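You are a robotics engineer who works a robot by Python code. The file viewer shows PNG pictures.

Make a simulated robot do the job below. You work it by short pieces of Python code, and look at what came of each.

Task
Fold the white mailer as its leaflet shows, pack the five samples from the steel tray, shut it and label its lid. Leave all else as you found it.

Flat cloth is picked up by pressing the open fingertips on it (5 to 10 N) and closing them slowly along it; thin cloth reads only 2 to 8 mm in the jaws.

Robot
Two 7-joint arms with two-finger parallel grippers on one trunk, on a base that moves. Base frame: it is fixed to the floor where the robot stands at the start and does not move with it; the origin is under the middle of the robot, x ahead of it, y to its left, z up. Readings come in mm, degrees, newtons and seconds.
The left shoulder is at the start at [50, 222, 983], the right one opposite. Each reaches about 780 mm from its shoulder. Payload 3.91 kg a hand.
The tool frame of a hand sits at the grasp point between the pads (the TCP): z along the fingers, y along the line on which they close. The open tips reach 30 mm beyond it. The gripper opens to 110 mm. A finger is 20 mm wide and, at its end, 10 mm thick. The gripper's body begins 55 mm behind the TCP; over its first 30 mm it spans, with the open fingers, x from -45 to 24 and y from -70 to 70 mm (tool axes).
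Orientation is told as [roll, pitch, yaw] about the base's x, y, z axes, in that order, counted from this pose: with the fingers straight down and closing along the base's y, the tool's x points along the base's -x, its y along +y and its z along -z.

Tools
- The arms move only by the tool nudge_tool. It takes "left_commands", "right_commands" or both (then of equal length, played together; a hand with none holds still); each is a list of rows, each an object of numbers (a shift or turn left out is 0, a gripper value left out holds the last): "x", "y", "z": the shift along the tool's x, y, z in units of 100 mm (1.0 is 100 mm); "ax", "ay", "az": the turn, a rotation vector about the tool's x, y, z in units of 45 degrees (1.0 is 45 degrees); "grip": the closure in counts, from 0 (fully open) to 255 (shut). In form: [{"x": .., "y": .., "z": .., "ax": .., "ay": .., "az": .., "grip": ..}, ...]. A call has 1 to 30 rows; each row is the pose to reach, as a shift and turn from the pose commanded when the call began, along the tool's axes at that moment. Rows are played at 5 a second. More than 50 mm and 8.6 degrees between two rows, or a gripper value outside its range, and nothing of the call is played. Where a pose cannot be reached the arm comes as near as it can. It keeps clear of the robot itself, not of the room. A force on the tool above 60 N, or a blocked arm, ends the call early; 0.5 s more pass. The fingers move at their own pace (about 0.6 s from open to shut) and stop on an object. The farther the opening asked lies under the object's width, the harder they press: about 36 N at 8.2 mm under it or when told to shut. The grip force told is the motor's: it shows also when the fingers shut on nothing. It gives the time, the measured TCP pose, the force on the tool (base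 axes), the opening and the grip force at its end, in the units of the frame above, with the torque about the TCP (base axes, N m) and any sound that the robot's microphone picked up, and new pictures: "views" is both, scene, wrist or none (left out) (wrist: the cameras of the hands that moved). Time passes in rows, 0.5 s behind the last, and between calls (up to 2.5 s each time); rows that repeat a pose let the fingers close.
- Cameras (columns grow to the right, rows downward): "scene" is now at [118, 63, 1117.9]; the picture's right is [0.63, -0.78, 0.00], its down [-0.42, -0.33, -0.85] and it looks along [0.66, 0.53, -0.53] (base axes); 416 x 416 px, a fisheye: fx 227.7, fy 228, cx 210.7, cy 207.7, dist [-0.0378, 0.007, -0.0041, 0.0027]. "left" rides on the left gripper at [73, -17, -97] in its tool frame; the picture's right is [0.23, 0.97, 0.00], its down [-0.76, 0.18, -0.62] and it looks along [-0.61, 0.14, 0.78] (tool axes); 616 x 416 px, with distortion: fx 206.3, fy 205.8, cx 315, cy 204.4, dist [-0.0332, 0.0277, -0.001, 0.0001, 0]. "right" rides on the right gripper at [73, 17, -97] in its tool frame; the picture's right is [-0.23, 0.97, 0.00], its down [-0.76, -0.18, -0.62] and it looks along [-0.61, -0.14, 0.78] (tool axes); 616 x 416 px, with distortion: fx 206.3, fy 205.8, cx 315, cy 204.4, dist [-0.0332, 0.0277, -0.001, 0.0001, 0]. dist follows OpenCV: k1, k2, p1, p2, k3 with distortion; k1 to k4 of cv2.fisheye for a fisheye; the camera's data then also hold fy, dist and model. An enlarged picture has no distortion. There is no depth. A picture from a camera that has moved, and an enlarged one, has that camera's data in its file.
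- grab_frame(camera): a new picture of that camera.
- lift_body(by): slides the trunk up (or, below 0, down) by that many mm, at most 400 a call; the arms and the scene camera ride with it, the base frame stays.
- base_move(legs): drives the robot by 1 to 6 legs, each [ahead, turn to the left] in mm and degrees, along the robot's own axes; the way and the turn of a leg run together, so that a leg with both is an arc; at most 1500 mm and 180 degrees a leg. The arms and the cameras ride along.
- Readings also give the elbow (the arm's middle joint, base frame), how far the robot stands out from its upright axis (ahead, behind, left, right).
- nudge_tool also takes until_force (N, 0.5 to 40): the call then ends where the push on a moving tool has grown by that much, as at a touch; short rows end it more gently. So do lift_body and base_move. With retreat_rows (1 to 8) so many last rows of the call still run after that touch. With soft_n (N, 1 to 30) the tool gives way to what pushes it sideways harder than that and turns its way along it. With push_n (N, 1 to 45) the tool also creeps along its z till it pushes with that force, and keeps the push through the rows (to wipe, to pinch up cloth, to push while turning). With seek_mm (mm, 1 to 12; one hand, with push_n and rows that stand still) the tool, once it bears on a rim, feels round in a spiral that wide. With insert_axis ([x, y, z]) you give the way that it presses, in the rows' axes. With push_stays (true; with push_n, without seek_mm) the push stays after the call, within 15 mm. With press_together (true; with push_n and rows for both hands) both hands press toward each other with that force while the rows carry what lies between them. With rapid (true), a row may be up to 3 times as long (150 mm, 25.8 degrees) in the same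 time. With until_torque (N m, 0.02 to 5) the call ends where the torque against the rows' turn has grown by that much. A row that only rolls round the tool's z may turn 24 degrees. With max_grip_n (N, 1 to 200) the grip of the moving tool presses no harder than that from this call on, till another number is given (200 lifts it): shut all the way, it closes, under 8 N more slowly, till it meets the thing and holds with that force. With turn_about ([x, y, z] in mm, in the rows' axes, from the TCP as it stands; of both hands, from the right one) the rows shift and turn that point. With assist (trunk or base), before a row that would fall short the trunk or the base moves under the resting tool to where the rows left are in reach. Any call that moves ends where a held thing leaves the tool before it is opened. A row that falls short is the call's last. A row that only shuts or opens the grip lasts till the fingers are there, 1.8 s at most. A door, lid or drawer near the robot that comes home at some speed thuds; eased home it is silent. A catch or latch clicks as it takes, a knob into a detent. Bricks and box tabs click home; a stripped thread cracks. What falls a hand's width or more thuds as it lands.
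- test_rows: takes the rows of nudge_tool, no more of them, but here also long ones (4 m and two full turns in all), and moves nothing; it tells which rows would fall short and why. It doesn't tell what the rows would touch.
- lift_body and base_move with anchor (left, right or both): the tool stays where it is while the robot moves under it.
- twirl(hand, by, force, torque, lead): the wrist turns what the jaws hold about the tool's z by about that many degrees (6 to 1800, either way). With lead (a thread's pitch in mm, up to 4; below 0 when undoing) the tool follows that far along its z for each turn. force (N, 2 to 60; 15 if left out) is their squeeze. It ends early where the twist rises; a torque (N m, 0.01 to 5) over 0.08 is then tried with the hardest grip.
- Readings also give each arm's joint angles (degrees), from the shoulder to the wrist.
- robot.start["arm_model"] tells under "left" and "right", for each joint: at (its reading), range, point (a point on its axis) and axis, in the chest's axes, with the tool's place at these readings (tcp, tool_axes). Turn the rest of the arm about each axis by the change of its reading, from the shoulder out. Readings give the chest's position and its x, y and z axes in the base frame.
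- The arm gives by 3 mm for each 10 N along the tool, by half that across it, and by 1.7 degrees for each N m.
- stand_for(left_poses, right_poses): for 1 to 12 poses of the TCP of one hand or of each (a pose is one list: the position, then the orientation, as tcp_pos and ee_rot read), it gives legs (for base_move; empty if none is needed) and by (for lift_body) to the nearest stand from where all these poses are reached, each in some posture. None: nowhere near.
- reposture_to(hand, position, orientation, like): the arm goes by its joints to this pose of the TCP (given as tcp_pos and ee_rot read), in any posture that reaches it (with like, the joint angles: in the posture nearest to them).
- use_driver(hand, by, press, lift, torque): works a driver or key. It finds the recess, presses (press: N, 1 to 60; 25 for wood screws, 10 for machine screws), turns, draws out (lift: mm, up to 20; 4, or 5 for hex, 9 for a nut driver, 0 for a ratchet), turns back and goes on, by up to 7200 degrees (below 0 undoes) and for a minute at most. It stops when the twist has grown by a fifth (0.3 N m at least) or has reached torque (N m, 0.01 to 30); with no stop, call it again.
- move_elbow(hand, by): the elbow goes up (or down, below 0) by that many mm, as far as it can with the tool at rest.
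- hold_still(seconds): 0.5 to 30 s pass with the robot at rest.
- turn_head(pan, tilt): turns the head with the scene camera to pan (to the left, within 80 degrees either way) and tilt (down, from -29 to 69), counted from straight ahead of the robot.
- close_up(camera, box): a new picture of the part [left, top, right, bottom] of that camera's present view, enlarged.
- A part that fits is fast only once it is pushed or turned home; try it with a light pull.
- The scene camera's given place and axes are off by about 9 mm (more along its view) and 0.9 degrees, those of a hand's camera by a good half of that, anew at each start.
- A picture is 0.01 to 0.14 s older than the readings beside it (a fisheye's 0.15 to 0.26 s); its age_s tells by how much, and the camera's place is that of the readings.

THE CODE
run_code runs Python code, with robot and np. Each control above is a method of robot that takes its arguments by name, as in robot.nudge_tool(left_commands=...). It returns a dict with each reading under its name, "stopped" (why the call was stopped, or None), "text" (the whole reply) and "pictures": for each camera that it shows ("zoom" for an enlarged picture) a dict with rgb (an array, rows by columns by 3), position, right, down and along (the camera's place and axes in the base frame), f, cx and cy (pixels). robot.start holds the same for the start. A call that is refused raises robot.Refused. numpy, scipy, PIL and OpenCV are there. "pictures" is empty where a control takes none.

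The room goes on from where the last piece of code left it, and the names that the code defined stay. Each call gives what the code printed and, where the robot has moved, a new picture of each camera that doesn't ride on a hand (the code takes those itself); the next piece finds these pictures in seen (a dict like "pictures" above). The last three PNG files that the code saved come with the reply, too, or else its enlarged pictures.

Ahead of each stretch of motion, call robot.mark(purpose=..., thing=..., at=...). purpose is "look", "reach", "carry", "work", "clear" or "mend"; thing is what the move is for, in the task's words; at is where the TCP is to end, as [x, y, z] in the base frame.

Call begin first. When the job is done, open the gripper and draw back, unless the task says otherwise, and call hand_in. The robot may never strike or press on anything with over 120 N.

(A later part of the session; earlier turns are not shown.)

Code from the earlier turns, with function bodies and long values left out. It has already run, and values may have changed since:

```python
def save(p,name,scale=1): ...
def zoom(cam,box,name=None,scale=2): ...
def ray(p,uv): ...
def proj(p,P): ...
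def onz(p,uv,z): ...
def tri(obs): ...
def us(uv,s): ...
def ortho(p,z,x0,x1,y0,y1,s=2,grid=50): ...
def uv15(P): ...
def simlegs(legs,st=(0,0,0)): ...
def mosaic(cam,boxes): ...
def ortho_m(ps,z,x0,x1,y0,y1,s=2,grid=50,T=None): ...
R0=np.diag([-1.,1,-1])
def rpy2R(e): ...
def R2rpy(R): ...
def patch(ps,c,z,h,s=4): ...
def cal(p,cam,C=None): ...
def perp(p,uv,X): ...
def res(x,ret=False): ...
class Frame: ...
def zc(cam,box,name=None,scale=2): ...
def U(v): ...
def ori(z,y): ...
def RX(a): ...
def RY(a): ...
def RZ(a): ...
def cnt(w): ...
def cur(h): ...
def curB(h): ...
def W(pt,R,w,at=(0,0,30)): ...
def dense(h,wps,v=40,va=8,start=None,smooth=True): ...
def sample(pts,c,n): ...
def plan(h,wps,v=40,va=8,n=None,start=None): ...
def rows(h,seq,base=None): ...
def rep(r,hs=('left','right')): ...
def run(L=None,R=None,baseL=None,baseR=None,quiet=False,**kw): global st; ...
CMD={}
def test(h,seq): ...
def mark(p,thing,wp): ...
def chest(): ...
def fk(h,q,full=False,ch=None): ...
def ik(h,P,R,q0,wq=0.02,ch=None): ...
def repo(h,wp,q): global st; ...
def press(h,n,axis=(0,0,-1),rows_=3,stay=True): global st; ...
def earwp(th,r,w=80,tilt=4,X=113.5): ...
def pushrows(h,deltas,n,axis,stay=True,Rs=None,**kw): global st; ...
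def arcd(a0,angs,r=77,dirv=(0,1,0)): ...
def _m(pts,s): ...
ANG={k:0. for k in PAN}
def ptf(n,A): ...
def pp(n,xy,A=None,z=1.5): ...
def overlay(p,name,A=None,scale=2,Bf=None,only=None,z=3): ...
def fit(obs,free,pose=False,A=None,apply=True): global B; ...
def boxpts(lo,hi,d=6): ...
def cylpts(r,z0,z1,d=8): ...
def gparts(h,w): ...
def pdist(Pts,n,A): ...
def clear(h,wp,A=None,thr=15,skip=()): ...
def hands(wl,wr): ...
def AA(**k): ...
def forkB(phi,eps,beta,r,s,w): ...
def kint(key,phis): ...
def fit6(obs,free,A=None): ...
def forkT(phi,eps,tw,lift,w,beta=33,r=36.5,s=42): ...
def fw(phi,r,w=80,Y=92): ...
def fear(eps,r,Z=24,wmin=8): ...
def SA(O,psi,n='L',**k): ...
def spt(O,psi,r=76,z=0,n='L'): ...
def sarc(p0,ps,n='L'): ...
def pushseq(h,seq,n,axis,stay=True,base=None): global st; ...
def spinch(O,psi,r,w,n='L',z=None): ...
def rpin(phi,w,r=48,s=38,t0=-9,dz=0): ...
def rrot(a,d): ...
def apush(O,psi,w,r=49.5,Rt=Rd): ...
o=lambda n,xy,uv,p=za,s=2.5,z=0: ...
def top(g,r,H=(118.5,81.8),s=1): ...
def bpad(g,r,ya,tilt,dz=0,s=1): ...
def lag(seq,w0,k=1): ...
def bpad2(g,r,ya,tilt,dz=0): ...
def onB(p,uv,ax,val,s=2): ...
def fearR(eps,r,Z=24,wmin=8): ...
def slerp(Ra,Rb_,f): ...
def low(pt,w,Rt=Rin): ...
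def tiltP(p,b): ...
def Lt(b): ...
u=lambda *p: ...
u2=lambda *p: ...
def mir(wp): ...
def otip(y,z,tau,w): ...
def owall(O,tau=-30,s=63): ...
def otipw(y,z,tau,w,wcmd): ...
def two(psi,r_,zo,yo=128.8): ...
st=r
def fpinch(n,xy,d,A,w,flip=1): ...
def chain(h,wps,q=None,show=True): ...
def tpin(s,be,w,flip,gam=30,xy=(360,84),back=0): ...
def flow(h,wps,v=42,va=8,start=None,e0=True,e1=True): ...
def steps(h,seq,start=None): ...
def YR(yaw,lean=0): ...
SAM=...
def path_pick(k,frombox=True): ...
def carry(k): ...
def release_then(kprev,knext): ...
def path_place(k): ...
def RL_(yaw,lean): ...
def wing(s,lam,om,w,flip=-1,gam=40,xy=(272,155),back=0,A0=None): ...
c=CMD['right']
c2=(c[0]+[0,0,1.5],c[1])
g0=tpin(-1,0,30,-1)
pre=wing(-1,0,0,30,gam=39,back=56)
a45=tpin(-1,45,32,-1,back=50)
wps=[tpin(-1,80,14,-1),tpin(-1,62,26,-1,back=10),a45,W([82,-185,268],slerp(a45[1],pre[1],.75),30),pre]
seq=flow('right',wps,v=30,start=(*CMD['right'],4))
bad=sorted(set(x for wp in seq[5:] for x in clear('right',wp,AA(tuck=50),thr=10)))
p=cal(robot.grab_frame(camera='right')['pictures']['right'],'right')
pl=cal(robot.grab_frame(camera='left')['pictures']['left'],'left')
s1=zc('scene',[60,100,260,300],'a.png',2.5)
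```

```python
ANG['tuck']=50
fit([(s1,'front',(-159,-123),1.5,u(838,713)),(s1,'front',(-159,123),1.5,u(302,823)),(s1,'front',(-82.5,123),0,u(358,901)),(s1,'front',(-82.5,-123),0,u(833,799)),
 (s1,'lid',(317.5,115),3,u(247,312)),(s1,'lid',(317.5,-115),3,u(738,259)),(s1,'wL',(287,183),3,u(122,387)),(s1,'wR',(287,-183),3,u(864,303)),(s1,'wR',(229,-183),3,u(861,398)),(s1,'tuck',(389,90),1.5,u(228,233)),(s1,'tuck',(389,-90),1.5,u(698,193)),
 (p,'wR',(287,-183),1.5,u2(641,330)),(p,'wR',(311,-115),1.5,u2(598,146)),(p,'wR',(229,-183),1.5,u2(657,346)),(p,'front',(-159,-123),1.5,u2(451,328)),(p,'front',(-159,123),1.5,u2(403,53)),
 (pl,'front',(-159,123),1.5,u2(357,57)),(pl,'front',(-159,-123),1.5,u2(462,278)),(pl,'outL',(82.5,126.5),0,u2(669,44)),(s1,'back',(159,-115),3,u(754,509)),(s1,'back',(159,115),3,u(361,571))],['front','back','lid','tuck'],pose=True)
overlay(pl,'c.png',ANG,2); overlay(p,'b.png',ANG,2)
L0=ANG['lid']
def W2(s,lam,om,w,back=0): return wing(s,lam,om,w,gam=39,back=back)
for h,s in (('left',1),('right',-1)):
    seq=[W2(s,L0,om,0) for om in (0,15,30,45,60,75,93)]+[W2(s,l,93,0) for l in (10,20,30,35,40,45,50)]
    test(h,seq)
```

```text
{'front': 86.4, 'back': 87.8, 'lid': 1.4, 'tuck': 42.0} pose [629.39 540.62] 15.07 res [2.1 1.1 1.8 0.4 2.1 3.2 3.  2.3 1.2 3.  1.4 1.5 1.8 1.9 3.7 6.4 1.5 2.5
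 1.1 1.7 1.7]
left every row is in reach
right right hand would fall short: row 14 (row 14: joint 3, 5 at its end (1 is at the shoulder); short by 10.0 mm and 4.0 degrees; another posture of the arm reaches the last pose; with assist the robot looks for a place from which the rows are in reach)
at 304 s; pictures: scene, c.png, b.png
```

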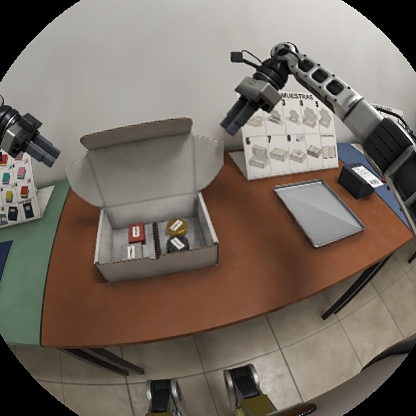

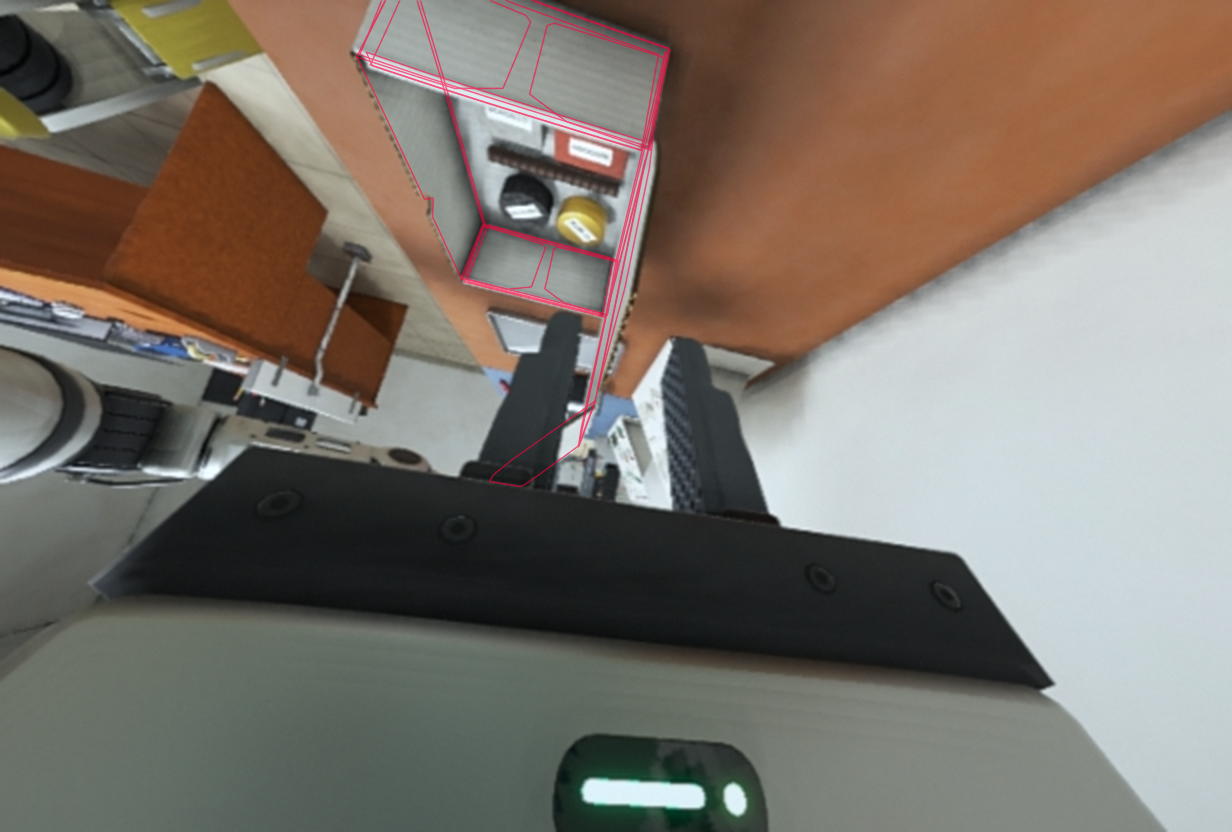

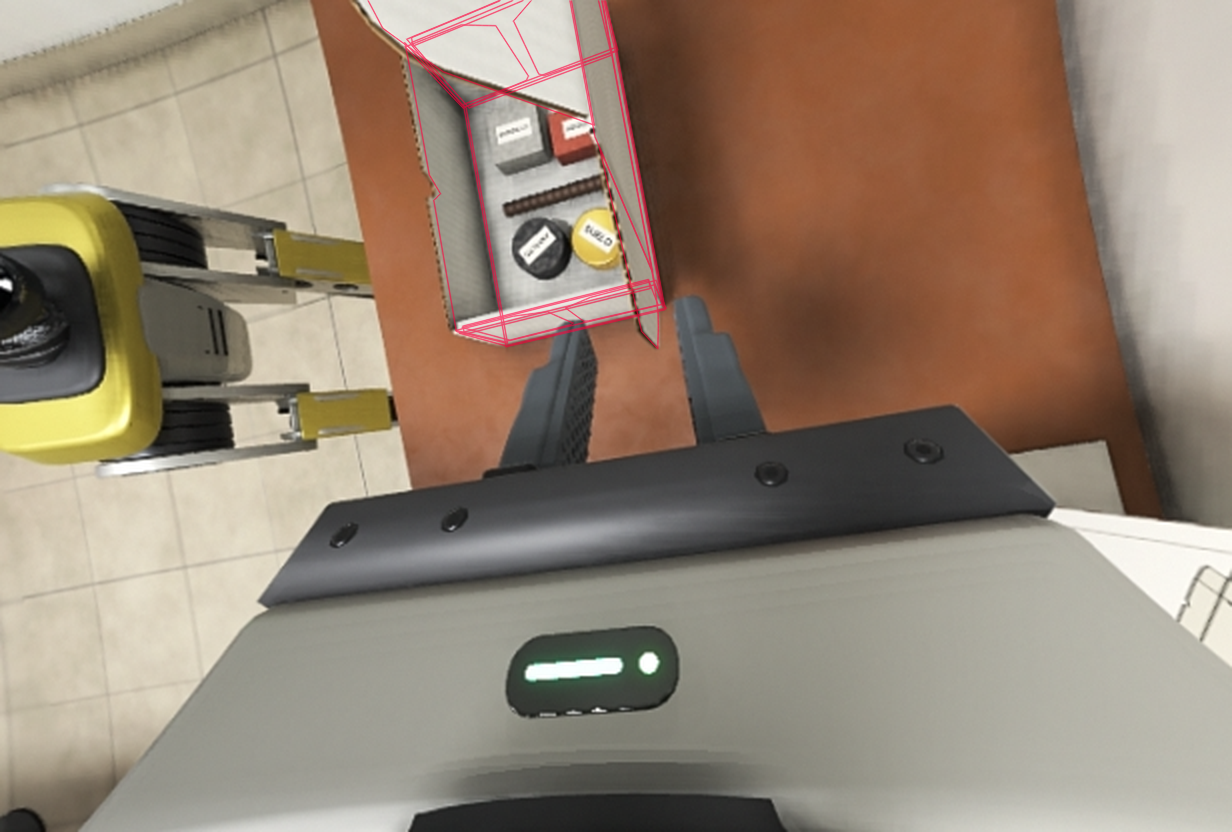

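```python
B=Frame(629.4,540.6,750,14.7); ANG['lid']=L0=0.9
sl=flow('left',[W2(1,L0,0,30,back=30),W2(1,L0,0,30)],v=18); sr=flow('right',[W2(-1,L0,0,30,back=30),W2(-1,L0,0,30)],v=18)
mark('reach','wings of the lid',sr[-1]); r=run(L=sl,R=sr)
r=run(L=[W2(1,L0,0,0)],R=[W2(-1,L0,0,0)],baseL=CMD['left'],baseR=CMD['right'])
oms=(3,9,16,23,30,37,44,51,58,65,72,79,86,92,95)
mark('work','fold the wings of the lid inward',W2(-1,L0,95,0))
r=run(L=[W2(1,L0,o,0) for o in oms],R=[W2(-1,L0,o,0) for o in oms],baseL=CMD['left'],baseR=CMD['right'])
ANG.update(wL=95,wR=95)
p=cal(robot.grab_frame(camera='right')['pictures']['right'],'right'); overlay(p,'b.png',ANG,2)
pl=cal(robot.grab_frame(camera='left')['pictures']['left'],'left'); overlay(pl,'c.png',ANG,2)
s1=zc('scene',[60,100,260,300],'a.png',2.5)
```

```text
left tip [ 87.9 151.9 191.3] z [-0.02 -0.63 -0.77] y [ 1.   -0.   -0.02] F [0.8 0.1 0.3] M [-0.01  0.04  0.  ] w 30.0 gf 0.1 q [83, 40, -67, 61, 113, -89, -65]
right tip [  89.2 -153.9  193.1] z [-0.02  0.63 -0.77] y [ 1.    0.   -0.02] F [ 0.  -0.3  0.4] M [-0.02 -0.   -0.05] w 30.8 gf 0.1 q [83, 28, -63, 56, -72, 90, -63]
stopped: None ['clock: 305.6', "left joints allow a turn about the tool's z of: [110.0, -250.0]", "right joints allow a turn about the tool's z of: [240.0, -110.0]", 'stops so far: 1, the hardest at 63 N']
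left tip [ 87.6 151.9 191.4] z [-0.02 -0.63 -0.77] y [ 1.   -0.   -0.02] F [-0.9 -0.4  0.7] M [ 0.01  0.04 -0.03] w 2.1 gf 36.1 q [83, 40, -67, 61, 113, -89, -65]
right tip [  89.1 -154.6  193.8] z [-0.02  0.63 -0.77] y [ 1.   -0.   -0.02] F [1.3 0.2 0.8] M [-0.01  0.01 -0.1 ] w 1.8 gf 36.0 q [83, 28, -63, 56, -72, 90, -63]
stopped: None ['clock: 306.2', "left joints allow a turn about the tool's z of: [110.0, -250.0]", "right joints allow a turn about the tool's z of: [240.0, -110.0]", 'stops so far: 1, the hardest at 63 N']
left tip [ 49.1 109.7 192.2] z [ 0.61  0.06 -0.79] y [-0.09  1.    0.  ] F [0.2 3.  0.8] M [ 0.07 -0.14  0.05] w 2.2 gf 36.2 q [90, 40, -81, 113, 56, -91, 78]
right tip [  48.2 -112.6  194.7] z [ 0.61 -0.06 -0.79] y [-0.09 -1.    0.  ] F [ 1.3 -1.3  0.6] M [-0.07 -0.2   0.04] w 1.8 gf 35.7 q [88, 27, -78, 106, -127, 94, 77]
stopped: None ['clock: 309.6', "left joints allow a turn about the tool's z of: [260.0, -120.0]", "right joints allow a turn about the tool's z of: [120.0, -260.0]", 'stops so far: 1, the hardest at 63 N']
at 310 s; pictures: scene, b.png, c.png, a.png
```

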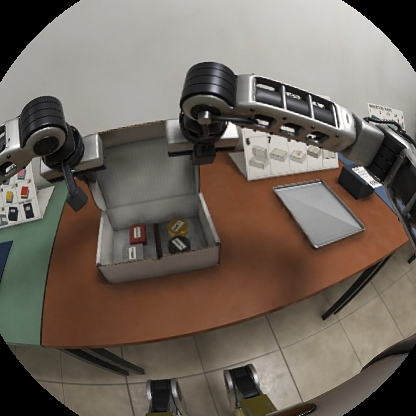

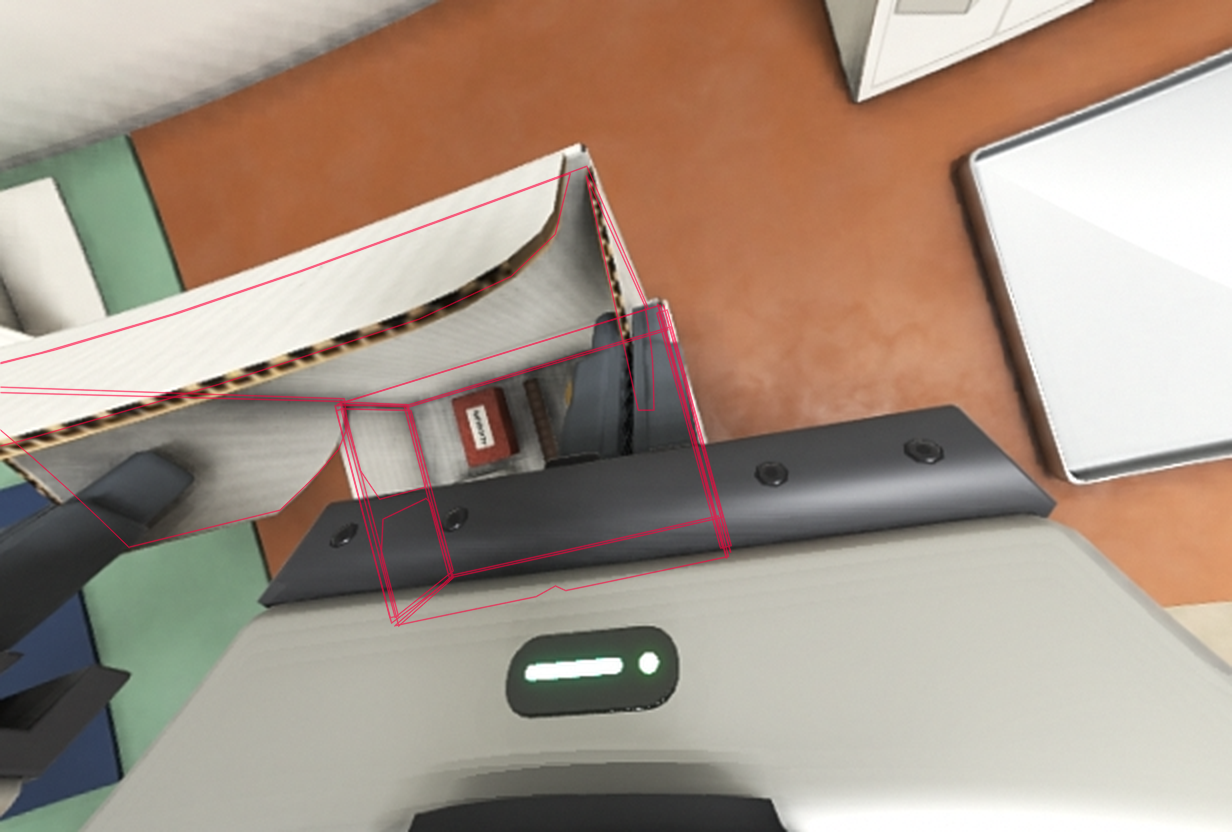

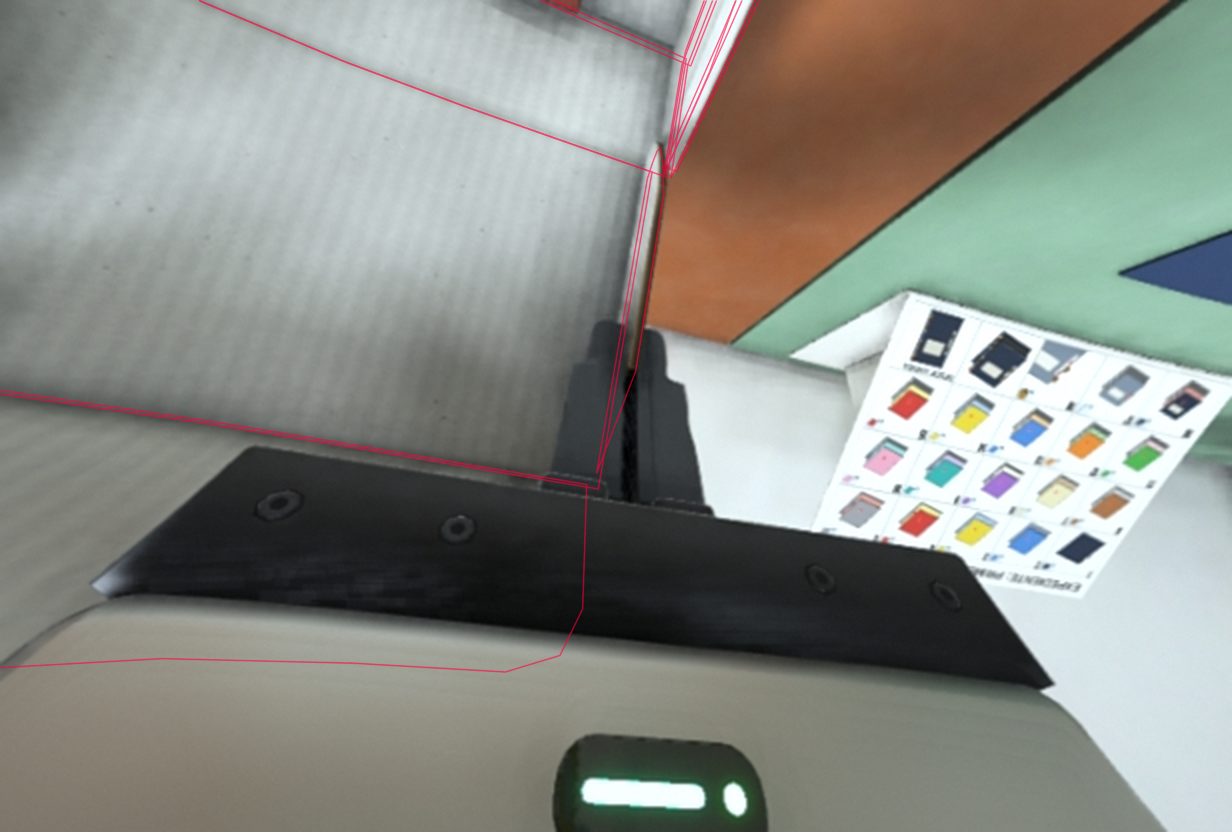

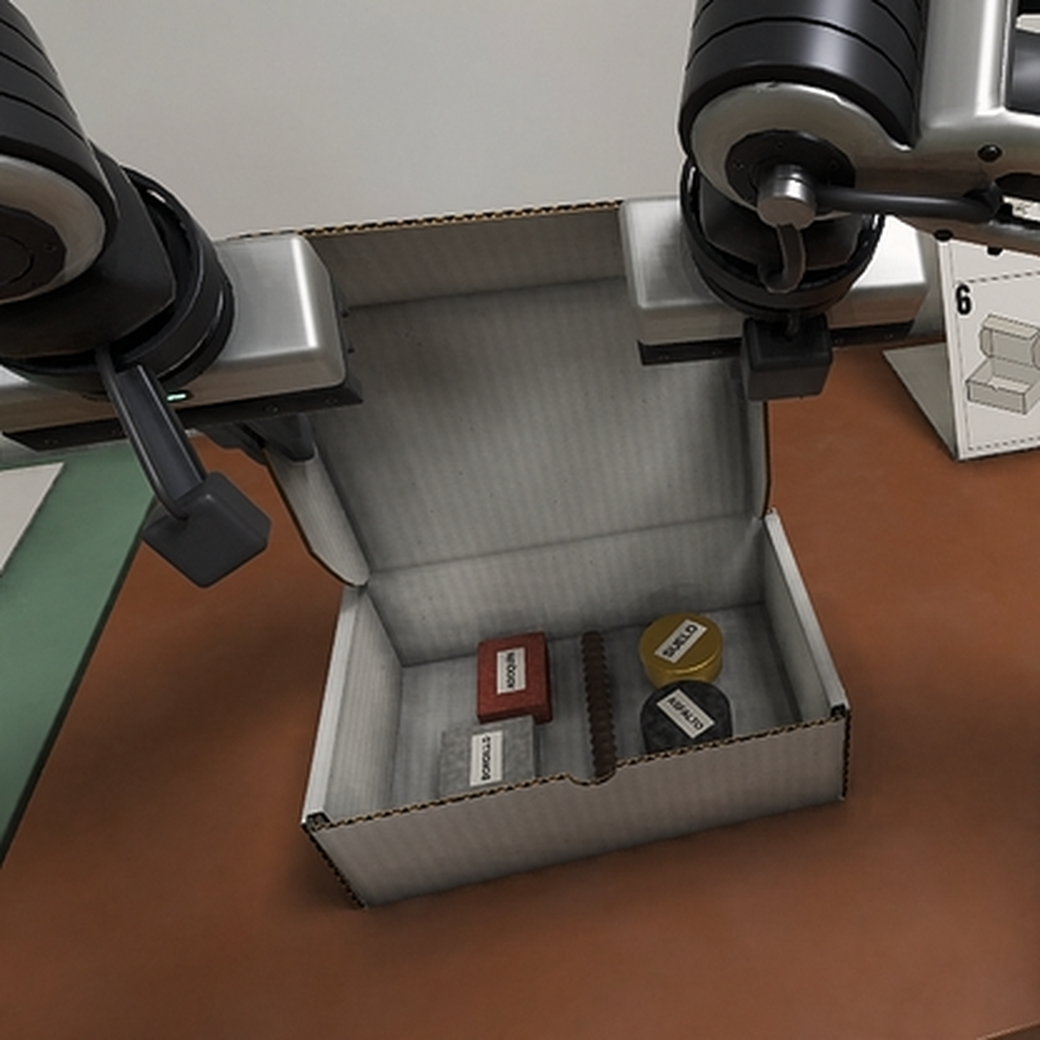

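```python
ls=(3,7,12,17,22,27,32,37,41,43)
mark('work','shut the lid, wings into the box',W2(-1,43,94,0))
r=run(L=[W2(1,l,95-(l>30),0) for l in ls],R=[W2(-1,l,95-(l>30),0) for l in ls],baseL=CMD['left'],baseR=CMD['right'])
ANG.update(wL=94,wR=94,lid=43)
p=cal(robot.grab_frame(camera='right')['pictures']['right'],'right'); overlay(p,'b.png',ANG,2)
pl=cal(robot.grab_frame(camera='left')['pictures']['left'],'left'); save(pl,'c.png',2)
s1=zc('scene',[70,160,250,320],'a.png',2.5)
```

```text
left tip [-18.4 109.9 141.1] z [ 0.98  0.05 -0.17] y [-0.05  1.   -0.05] F [0.5 4.4 5.1] M [ 0.16 -0.06  0.24] w 2.2 gf 35.6 q [73, 42, -110, 136, -19, -102, 107]
right tip [ -19.6 -113.7  138.8] z [ 0.98 -0.05 -0.17] y [-0.05 -1.   -0.05] F [-1.4 -1.7  0. ] M [ 0.09 -0.19 -0.01] w 1.8 gf 35.9 q [110, 4, -142, 130, -164, 103, 152]
stopped: None ['clock: 312.0', "left joints allow a turn about the tool's z of: [320.0, -130.0]", "right joints allow a turn about the tool's z of: [20.0, -330.0]", 'stops so far: 1, the hardest at 63 N']
at 312 s; pictures: scene, b.png, c.png, a.png
```

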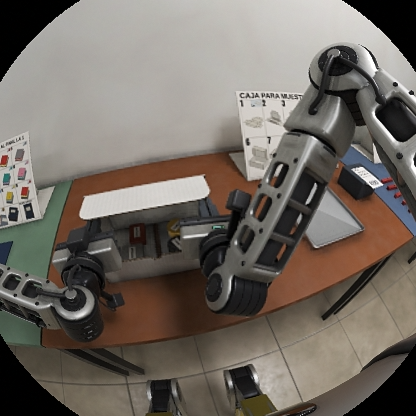

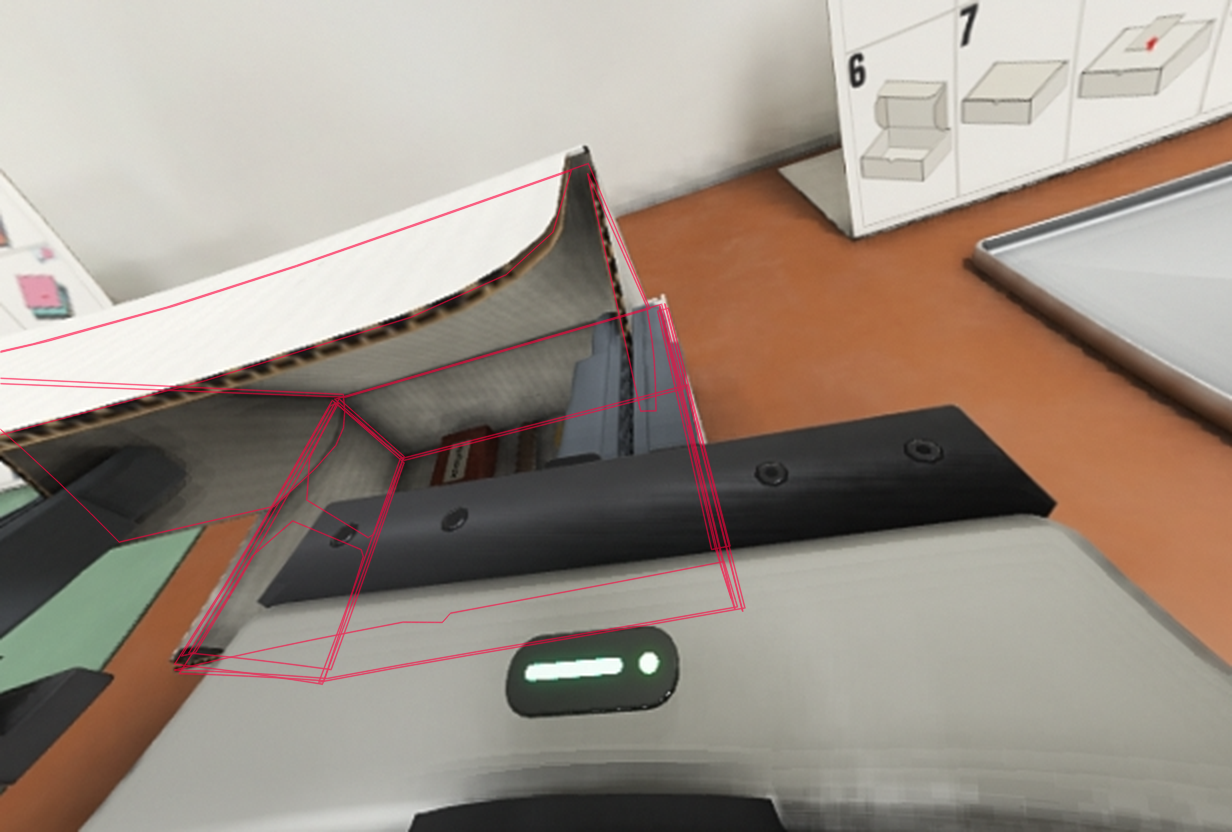

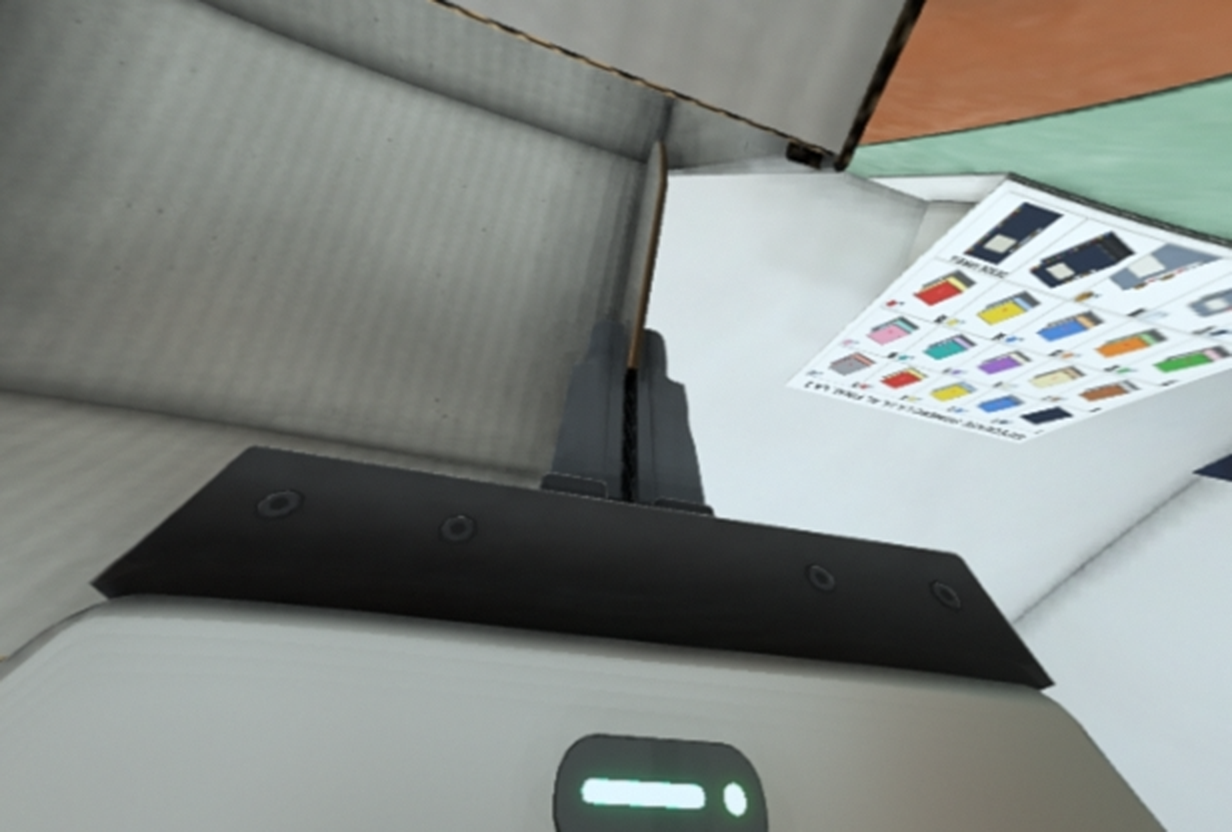

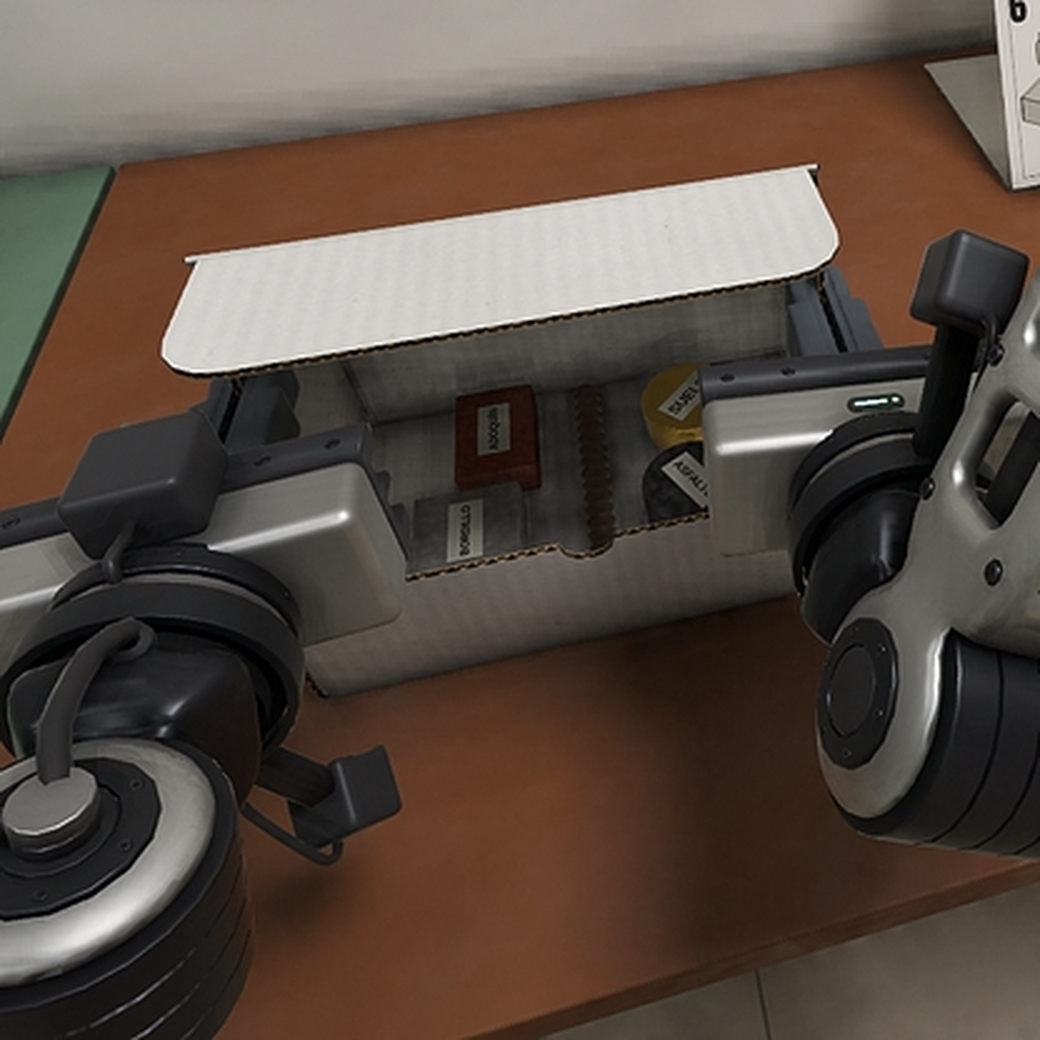

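```python
c=CMD['right']; t=c[0]+c[1][:,2]*30; print(t.round(1))
def lidpt(lam,s,y): return pp('lid',(159+s,y),AA(lid=lam),z=0)
Rtop=RZ(180)@R0
def rtop(lam,s=122,y=-75,up=0,lean=0):
    Rt=RY(-lean)@Rtop; e=np.radians(180-ANG['back']-lam); n=np.array([np.sin(e),0,np.cos(e)])
    a=np.radians(np.degrees(e)+lean)
    return W(lidpt(lam,s,y)+n*up,Rt,0,(-7*np.clip(a/0.15,-1,1),0,30))
print(lidpt(43,122,-75),rtop(43)[0]+[0,0,-30])
w1=W(t-c[1][:,2]*16+[0,-2,0],RZ(5)@c[1],26); w2=W(t-c[1][:,2]*38+[0,-6,0],RZ(14)@RY(3)@c[1],26)
w3=W([-58,-170,160],RZ(22)@RY(18)@c[1],16); w4=W([-20,-185,205],slerp(RZ(22)@RY(18)@c[1],Rtop,.65),6); w5=W([18,-120,212],slerp(RZ(22)@RY(18)@c[1],Rtop,.95),0)
wps=[w1,w2,w3,w4,w5,rtop(43,up=16),rtop(43,up=1)]
seq=[(c[0],c[1],26)]+flow('right',wps,v=30,start=(c[0],c[1],26))
print(len(seq),steps('right',seq))
for i,wp in enumerate(seq):
    c_=clear('right',wp,ANG,thr=9)
    if c_: print(i,(wp[0]+wp[1][:,2]*30).round(0),c_)
test('right',seq); print(min(hands((*CMD['left'],2),w_) for w_ in seq[::2]))
```

```text
[ -19.6 -112.2  138.4]
[  5.9  -75.   172.28] [ 12.9  -75.   172.28]
19 (np.float64(30.5), np.float64(6.9))
1 [ -32. -113.  141.] ['f-/wR 9']
2 [ -51. -115.  143.] ['f-/wR 9']
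17 [ 21. -75. 178.] ['f+/lid 7', 'f-/lid 7']
18 [ 14. -75. 173.] ['f+/lid 0', 'f-/lid 0']
right right hand would fall short: row 3, 4, 5, 6, 7, 8 (row 3: joint 3, 5 at its end (1 is at the shoulder); short by 19.0 mm and 6.0 degrees; another posture of the arm reaches the last pose; with assist the robot looks for a place from which the rows are in reach)
72.50057120133937
at 312 s; pictures: scene
```

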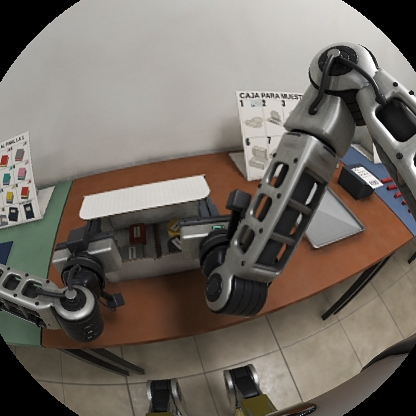

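```python
q0=np.array(st['right_joint angles'])
for yaw in (-10,0,12):
    for pit in (10,18,26):
        wp=W([-57,-114,140],RZ(yaw)@RY(pit)@c[1],26); q=q0
        for x in plan('right',[wp],v=15): q,e=ik('right',x[0],x[1],q)
        print(yaw,pit,q.round(0),round(e,1),clear('right',wp,ANG,thr=18))
```

```text
-10 10 [ 109.    4. -129.  133. -144.  107.  149.] 0.0 ['f-/wR 10']
-10 18 [ 113.    8. -125.  133. -137.   99.  144.] 0.0 ['f-/wR 10', 'body/tuck 13']
-10 26 [ 116.   13. -123.  132. -130.   90.  138.] 0.0 ['f-/tuck 18', 'f-/wR 9', 'body/tuck 4']
0 10 [ 114.    7. -136.  138. -154.  100.  148.] 0.0 ['f+/wR 18', 'f-/wR 12']
0 18 [ 118.   11. -132.  138. -147.   90.  143.] 0.0 ['f-/wR 12']
0 26 [ 121.   15. -129.  137. -138.   80.  136.] 0.0 ['f+/wR 17', 'f-/wR 11', 'body/tuck 17']
12 10 [ 123.    4. -147.  142. -164.   88.  155.] 6.1 ['f+/wR 17', 'f-/wR 13']
12 18 [ 124.   15. -142.  142. -161.   77.  143.] 0.0 ['f+/wR 16', 'f-/wR 14']
12 26 [ 128.   18. -139.  141. -150.   66.  135.] 0.0 ['f+/wR 15', 'f-/wR 14']
at 312 s; pictures: none, as the robot has not moved
```

```python
R18=RY(18)@c[1]
wps=[W([-36,-113,139],RY(9)@c[1],24),W([-57,-115,140],R18,24),W([-58,-165,155],RY(25)@c[1],14),W([-25,-190,200],slerp(c[1],Rtop,.72),6),W([16,-135,214],slerp(c[1],Rtop,.97),0),rtop(43,up=16),rtop(43,up=0.5)]
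seq=[(c[0],c[1],24)]+flow('right',wps,v=28,start=(c[0],c[1],24))
print(len(seq),steps('right',seq)); ok=True
for i,wp in enumerate(seq):
    c_=clear('right',wp,ANG,thr=9)
    if c_: print(i,(wp[0]+wp[1][:,2]*30).round(0),c_); ok&=(i>len(seq)-3) or all(int(x.split()[-1])>=5 for x in c_)
rt=test('right',seq)
if ok and 'every row' in rt['text']:
    mark('reach','top of the lid',seq[-1]); r=run(R=seq,baseR=c); rep(r,['left'])
    p=cal(robot.grab_frame(camera='right')['pictures']['right'],'right'); overlay(p,'b.png',ANG,2)
    s1=zc('scene',[70,160,250,320],'a.png',2.5)
```

```text
19 (np.float64(29.7), np.float64(6.8))
2 [ -39. -113.  139.] ['f-/wR 8']
17 [ 20. -75. 177.] ['f+/lid 6', 'f-/lid 6']
18 [ 13. -75. 173.] ['f+/lid 0', 'f-/lid 0']
right every row is in reach
right tip [ 14.4 -73.7 174.8] z [ 0.01  0.   -1.  ] y [ 0. -1. -0.] F [2.4 0.8 2. ] M [ 0.01 -0.02  0.  ] w 0.0 gf 28.1 q [115, 12, -113, 75, -62, 80, 54]
stopped: None ['clock: 316.5', "right joints allow a turn about the tool's z of: [130.0, -230.0]", 'stops so far: 1, the hardest at 63 N']
left tip [-17.4 109.8 140.1] z [ 0.99  0.04 -0.16] y [-0.05  1.   -0.05] F [-0.1  2.3  2.6] M [ 0.16 -0.34  0.25] w 2.2 gf 35.6 q [73, 42, -110, 136, -20, -102, 107]
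stopped: None ['clock: 316.5', "right joints allow a turn about the tool's z of: [130.0, -230.0]", 'stops so far: 1, the hardest at 63 N']
at 316 s; pictures: scene, b.png, a.png
```

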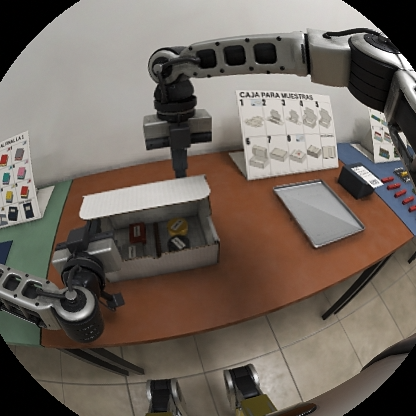

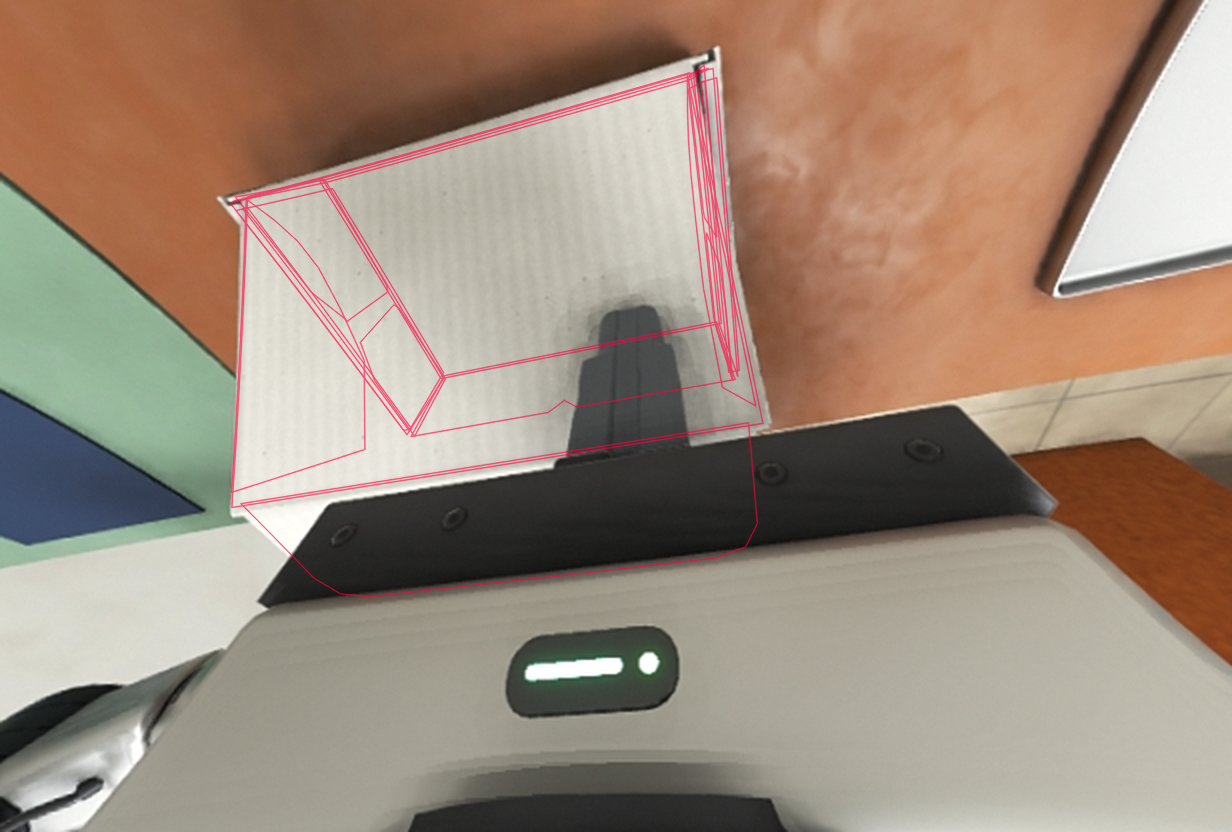

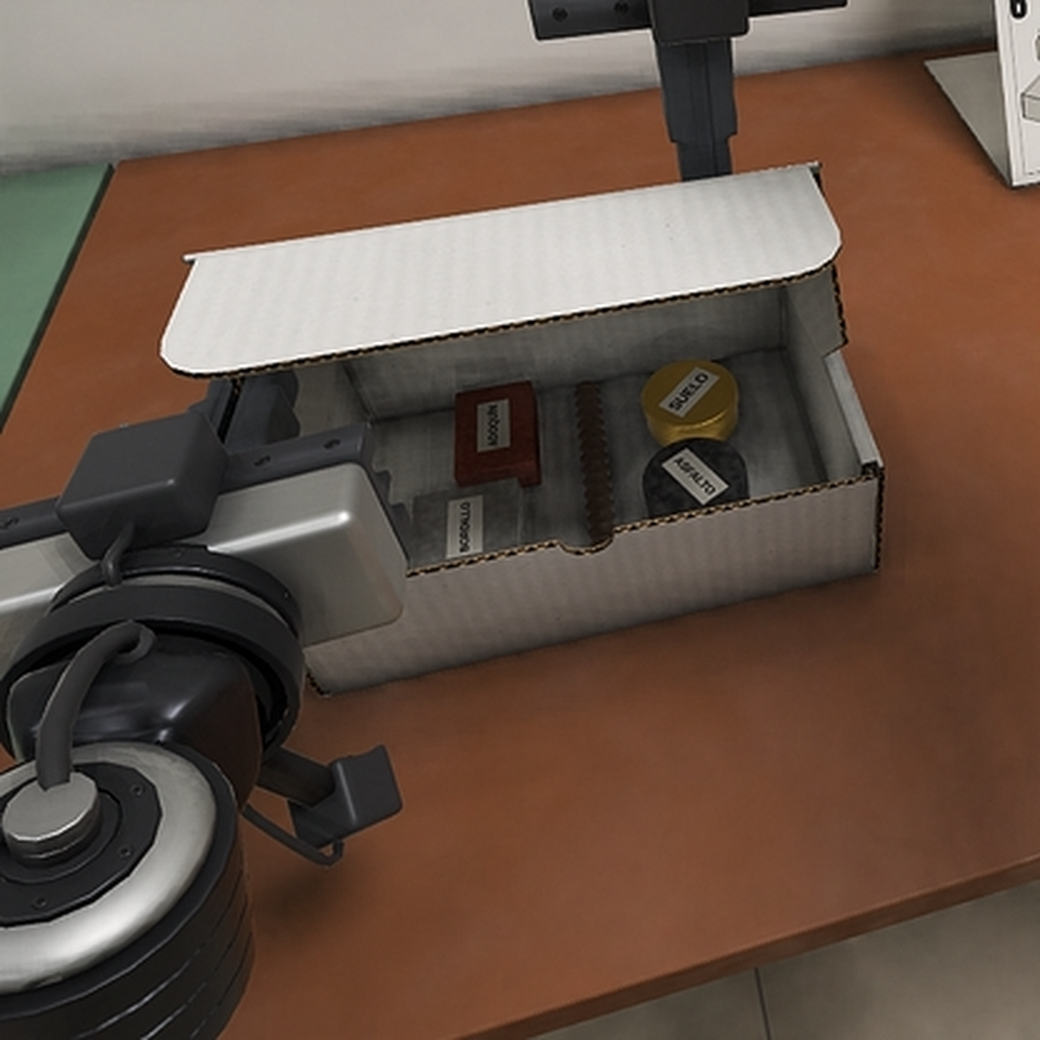

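```python
fit([(s1,'front',(-159,-123),1.5,u(877,478)),(s1,'front',(-82.5,123),0,u(329,693)),(s1,'front',(-82.5,-123),0,u(874,569)),(s1,'front',(-148.5,0),1.5,u(585,550)),
 (s1,'lid',(317.5,115),0,u(184,256)),(s1,'lid',(317.5,-115),0,u(821,163)),(s1,'tuck',(389,90),1.5,u(200,375)),(s1,'tuck',(389,-90),1.5,u(800,275)),
 (p,'back',(159,123),0,u2(227,199)),(p,'back',(159,-123),0,u2(710,52)),(p,'lid',(317.5,115),0,u2(230,515)),(p,'lid',(317.5,-115),0,u2(771,429))],['front','back','lid','tuck'],pose=True)
rep(st)
def lam_(el): return 180-ANG['back']-el
def ltuck(el,be,r0=50,y=80,up=0):
    A=AA(lid=lam_(el),tuck=be); g=be-el; lean=np.clip(g,8,45); x=7*np.clip((lean-g)/10,-1,1)
    return W(pp('tuck',(317.5+r0+x,y),A,z=-up),RY(-lean)@R0,0,(x,0,30))
el0=180-ANG['back']-ANG['lid']; b0=ANG['tuck']; print(el0,b0)
cl=curB('left'); t=cl[0]+cl[1][:,2]*30; Rt0=ltuck(el0,b0)[1]
wps=[W([-38,111,140],RY(6)@cl[1],24),W([-60,113,141],RY(14)@cl[1],24),W([-62,165,157],RY(24)@cl[1],14),W([-66,178,205],slerp(cl[1],Rt0,.7),6),W([-70,130,235],slerp(cl[1],Rt0,.97),0),ltuck(el0,b0,up=17),ltuck(el0,b0,up=2)]
seq=[(cl[0],cl[1],24)]+flow('left',wps,v=28,start=(cl[0],cl[1],24))
print(len(seq),steps('left',seq))
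for i,wp in enumerate(seq):
    c_=clear('left',wp,ANG,thr=9)
    if c_: print(i,(wp[0]+wp[1][:,2]*30).round(0),c_)
EB=[(el0,b0),(46,55),(43,68),(39,81),(35,92),(31,99),(27.5,102),(24.5,102),(22,101)]
sD=[ltuck(*x) for x in EB]; sDr=[rtop(lam_(e_)) for e_,_ in EB]
test('left',seq+sD)
for (e_,b_),wl,wr in zip(EB,sD,sDr):
    A_=AA(lid=lam_(e_),tuck=b_); print(e_,b_,'tuck tip',pp('tuck',(389,0),A_,z=0).round(0),clear('left',wl,A_,thr=8,skip=('tuck',)),round(hands(wl,wr)))
```

```text
{'front': 86.2, 'back': 91.6, 'lid': 39.2, 'tuck': 42.2} pose [633.12 539.96] 15.4 res [1.1 0.2 2.9 1.8 0.3 1.4 4.  1.3 2.4 2.4 1.8 2.7]
left tip [-19.5 111.6 140.1] z [ 0.99  0.03 -0.16] y [-0.04  1.   -0.05] F [-0.1  2.3  2.6] M [ 0.15 -0.34  0.25] w 2.2 gf 35.6 q [73, 42, -110, 136, -20, -102, 107]
right tip [ 10.1 -72.2 174.8] z [ 0.01  0.   -1.  ] y [-0.01 -1.   -0.  ] F [2.4 0.8 2. ] M [ 0.01 -0.02  0.  ] w 0.0 gf 28.1 q [115, 12, -113, 75, -62, 80, 54]
stopped: None ['clock: 316.5', "right joints allow a turn about the tool's z of: [130.0, -230.0]", 'stops so far: 1, the hardest at 63 N']
49.148925989554904 42.20167554000076
17 (np.float64(27.3), np.float64(6.6))
15 [-73.  80. 218.] ['f+/tuck 9', 'f-/tuck 9']
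16 [-74.  80. 210.] ['f+/tuck 1', 'f-/tuck 1']
left left hand would fall short: row 4, 5, 6, 7, 8, 9, 10, 11, 12, 13 (row 4: joint 4 at its end (1 is at the shoulder); short by 11.0 mm and 5.0 degrees; another posture of the arm reaches the last pose; with assist the robot looks for a place from which the rows are in reach)
49.148925989554904 42.20167554000076 tuck tip [-95.   0. 209.] [] 24
46 55 tuck tip [-102.    0.  183.] [] 25
43 68 tuck tip [-102.    0.  158.] [] 46
39 81 tuck tip [-98.   0. 132.] [] 71
35 92 tuck tip [-91.   0. 111.] [] 71
31 99 tuck tip [-85.   0.  95.] [] 68
27.5 102 tuck tip [-82.   0.  84.] [] 67
24.5 102 tuck tip [-82.   0.  75.] [] 67
22 101 tuck tip [-83.   0.  68.] ['f+/front 6', 'f-/front 6'] 67
at 316 s; pictures: scene
```

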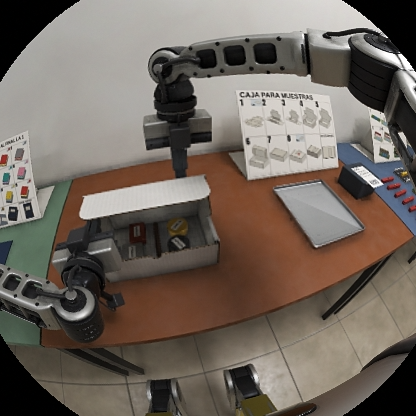

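```python
ANG['lid']+=ANG['back']-90.3; ANG['back']=90.3; B=Frame(632.2,539.8,750,15.2)
el0=180-ANG['back']-ANG['lid']
EB=[(el0,b0),(46,55),(43,68),(39,82),(35,94),(32,101),(29.5,104)]
sD=[ltuck(*x) for x in EB]; sDr=[rtop(lam_(e_)) for e_,_ in EB]
c_,A_=chest()
for dz in (0,50,80,110):
    q=np.array(st['left_joint angles']); ch=(c_+[0,0,dz],A_); out=[]
    for wp in seq+sD+[ltuck(22,102)]:
        q,e=ik('left',wp[0],wp[1],q,ch=ch); out.append((q[3],e,q[5],q[1]))
    o=np.array(out); print(dz,'max elbow',o[:,0].max().round(0),'err',o[:,1].max().round(1),'j6',o[:,2].min().round(0),o[:,2].max().round(0))
print(st["trunk travel left (down, up)"])
```

```text
0 max elbow 144.0 err 27.3 j6 -112.0 -96.0
50 max elbow 144.0 err 13.6 j6 -104.0 -89.0
80 max elbow 144.0 err 3.7 j6 -101.0 -82.0
110 max elbow 142.0 err 0.0 j6 -99.0 -79.0
[-310.0, 172.0]
at 316 s; pictures: none, as the robot has not moved
```

```python
mark('reach','tuck flap of the lid',ltuck(el0,b0))
r=robot.lift_body(by=115,anchor='both'); st=r; rep(r)
cl=curB('left'); t=cl[0]+cl[1][:,2]*30; Rt0=ltuck(el0,b0)[1]
wps=[W([-38,111,140],RY(6)@cl[1],24),W([-59,113,141],RY(14)@cl[1],24),W([-60,165,157],RY(24)@cl[1],14),W([-63,178,205],slerp(cl[1],Rt0,.7),6),W([-68,130,235],slerp(cl[1],Rt0,.97),0),ltuck(el0,b0,up=17),ltuck(el0,b0,up=3)]
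seq=[(cl[0],cl[1],24)]+flow('left',wps,v=28,start=(cl[0],cl[1],24))
ok=True
for i,wp in enumerate(seq):
    c_=clear('left',wp,ANG,thr=9)
    if c_: print(i,(wp[0]+wp[1][:,2]*30).round(0),c_); ok&=(i>len(seq)-3) or all(int(x.split()[-1])>=5 for x in c_)
rt=test('left',seq+sD)
if ok and 'every row' in rt['text']:
    r=run(L=seq); rep(r,['right'])
    pl=cal(robot.grab_frame(camera='left')['pictures']['left'],'left'); overlay(pl,'b.png',ANG,2)
    s1=zc('scene',[80,190,250,330],'a.png',2.5); overlay(s1,'c.png',ANG,2.5)
```

```text
left tip [-19.8 111.  139.2] z [ 0.99  0.04 -0.16] y [-0.05  1.   -0.05] F [-1.3  2.2  5.8] M [ 0.16 -0.59  0.18] w 2.2 gf 35.6 q [61, 36, -118, 118, -33, -98, 119]
right tip [ 11.1 -74.3 173.5] z [ 0.01  0.   -1.  ] y [-0.01 -1.   -0.  ] F [1.  0.2 0.7] M [ 0.01 -0.08  0.01] w 0.0 gf 27.9 q [104, 10, -120, 77, -69, 67, 56]
stopped: None ['clock: 318.7', 'stops so far: 1, the hardest at 63 N']
16 [-72.  80. 211.] ['f+/tuck 2', 'f-/tuck 2']
left every row is in reach
left tip [-70.   79.2 209.9] z [ 0.12 -0.   -0.99] y [-0.  1.  0.] F [-0.3 -0.  -0.1] M [ 0.01 -0.01 -0.01] w 0.0 gf 28.0 q [93, 38, -95, 115, 84, -85, 80]
stopped: None ['clock: 323.4', "left joints allow a turn about the tool's z of: [250.0, -90.0]", 'stops so far: 1, the hardest at 63 N']
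right tip [ 10.5 -75.1 174. ] z [ 0.01  0.   -1.  ] y [-0.01 -1.   -0.  ] F [ 2.  -0.4  0.7] M [-0.01  0.   -0.02] w 0.0 gf 27.9 q [104, 10, -120, 77, -69, 67, 56]
stopped: None ['clock: 323.4', "left joints allow a turn about the tool's z of: [250.0, -90.0]", 'stops so far: 1, the hardest at 63 N']
at 323 s; pictures: scene, b.png, a.png, c.png
```

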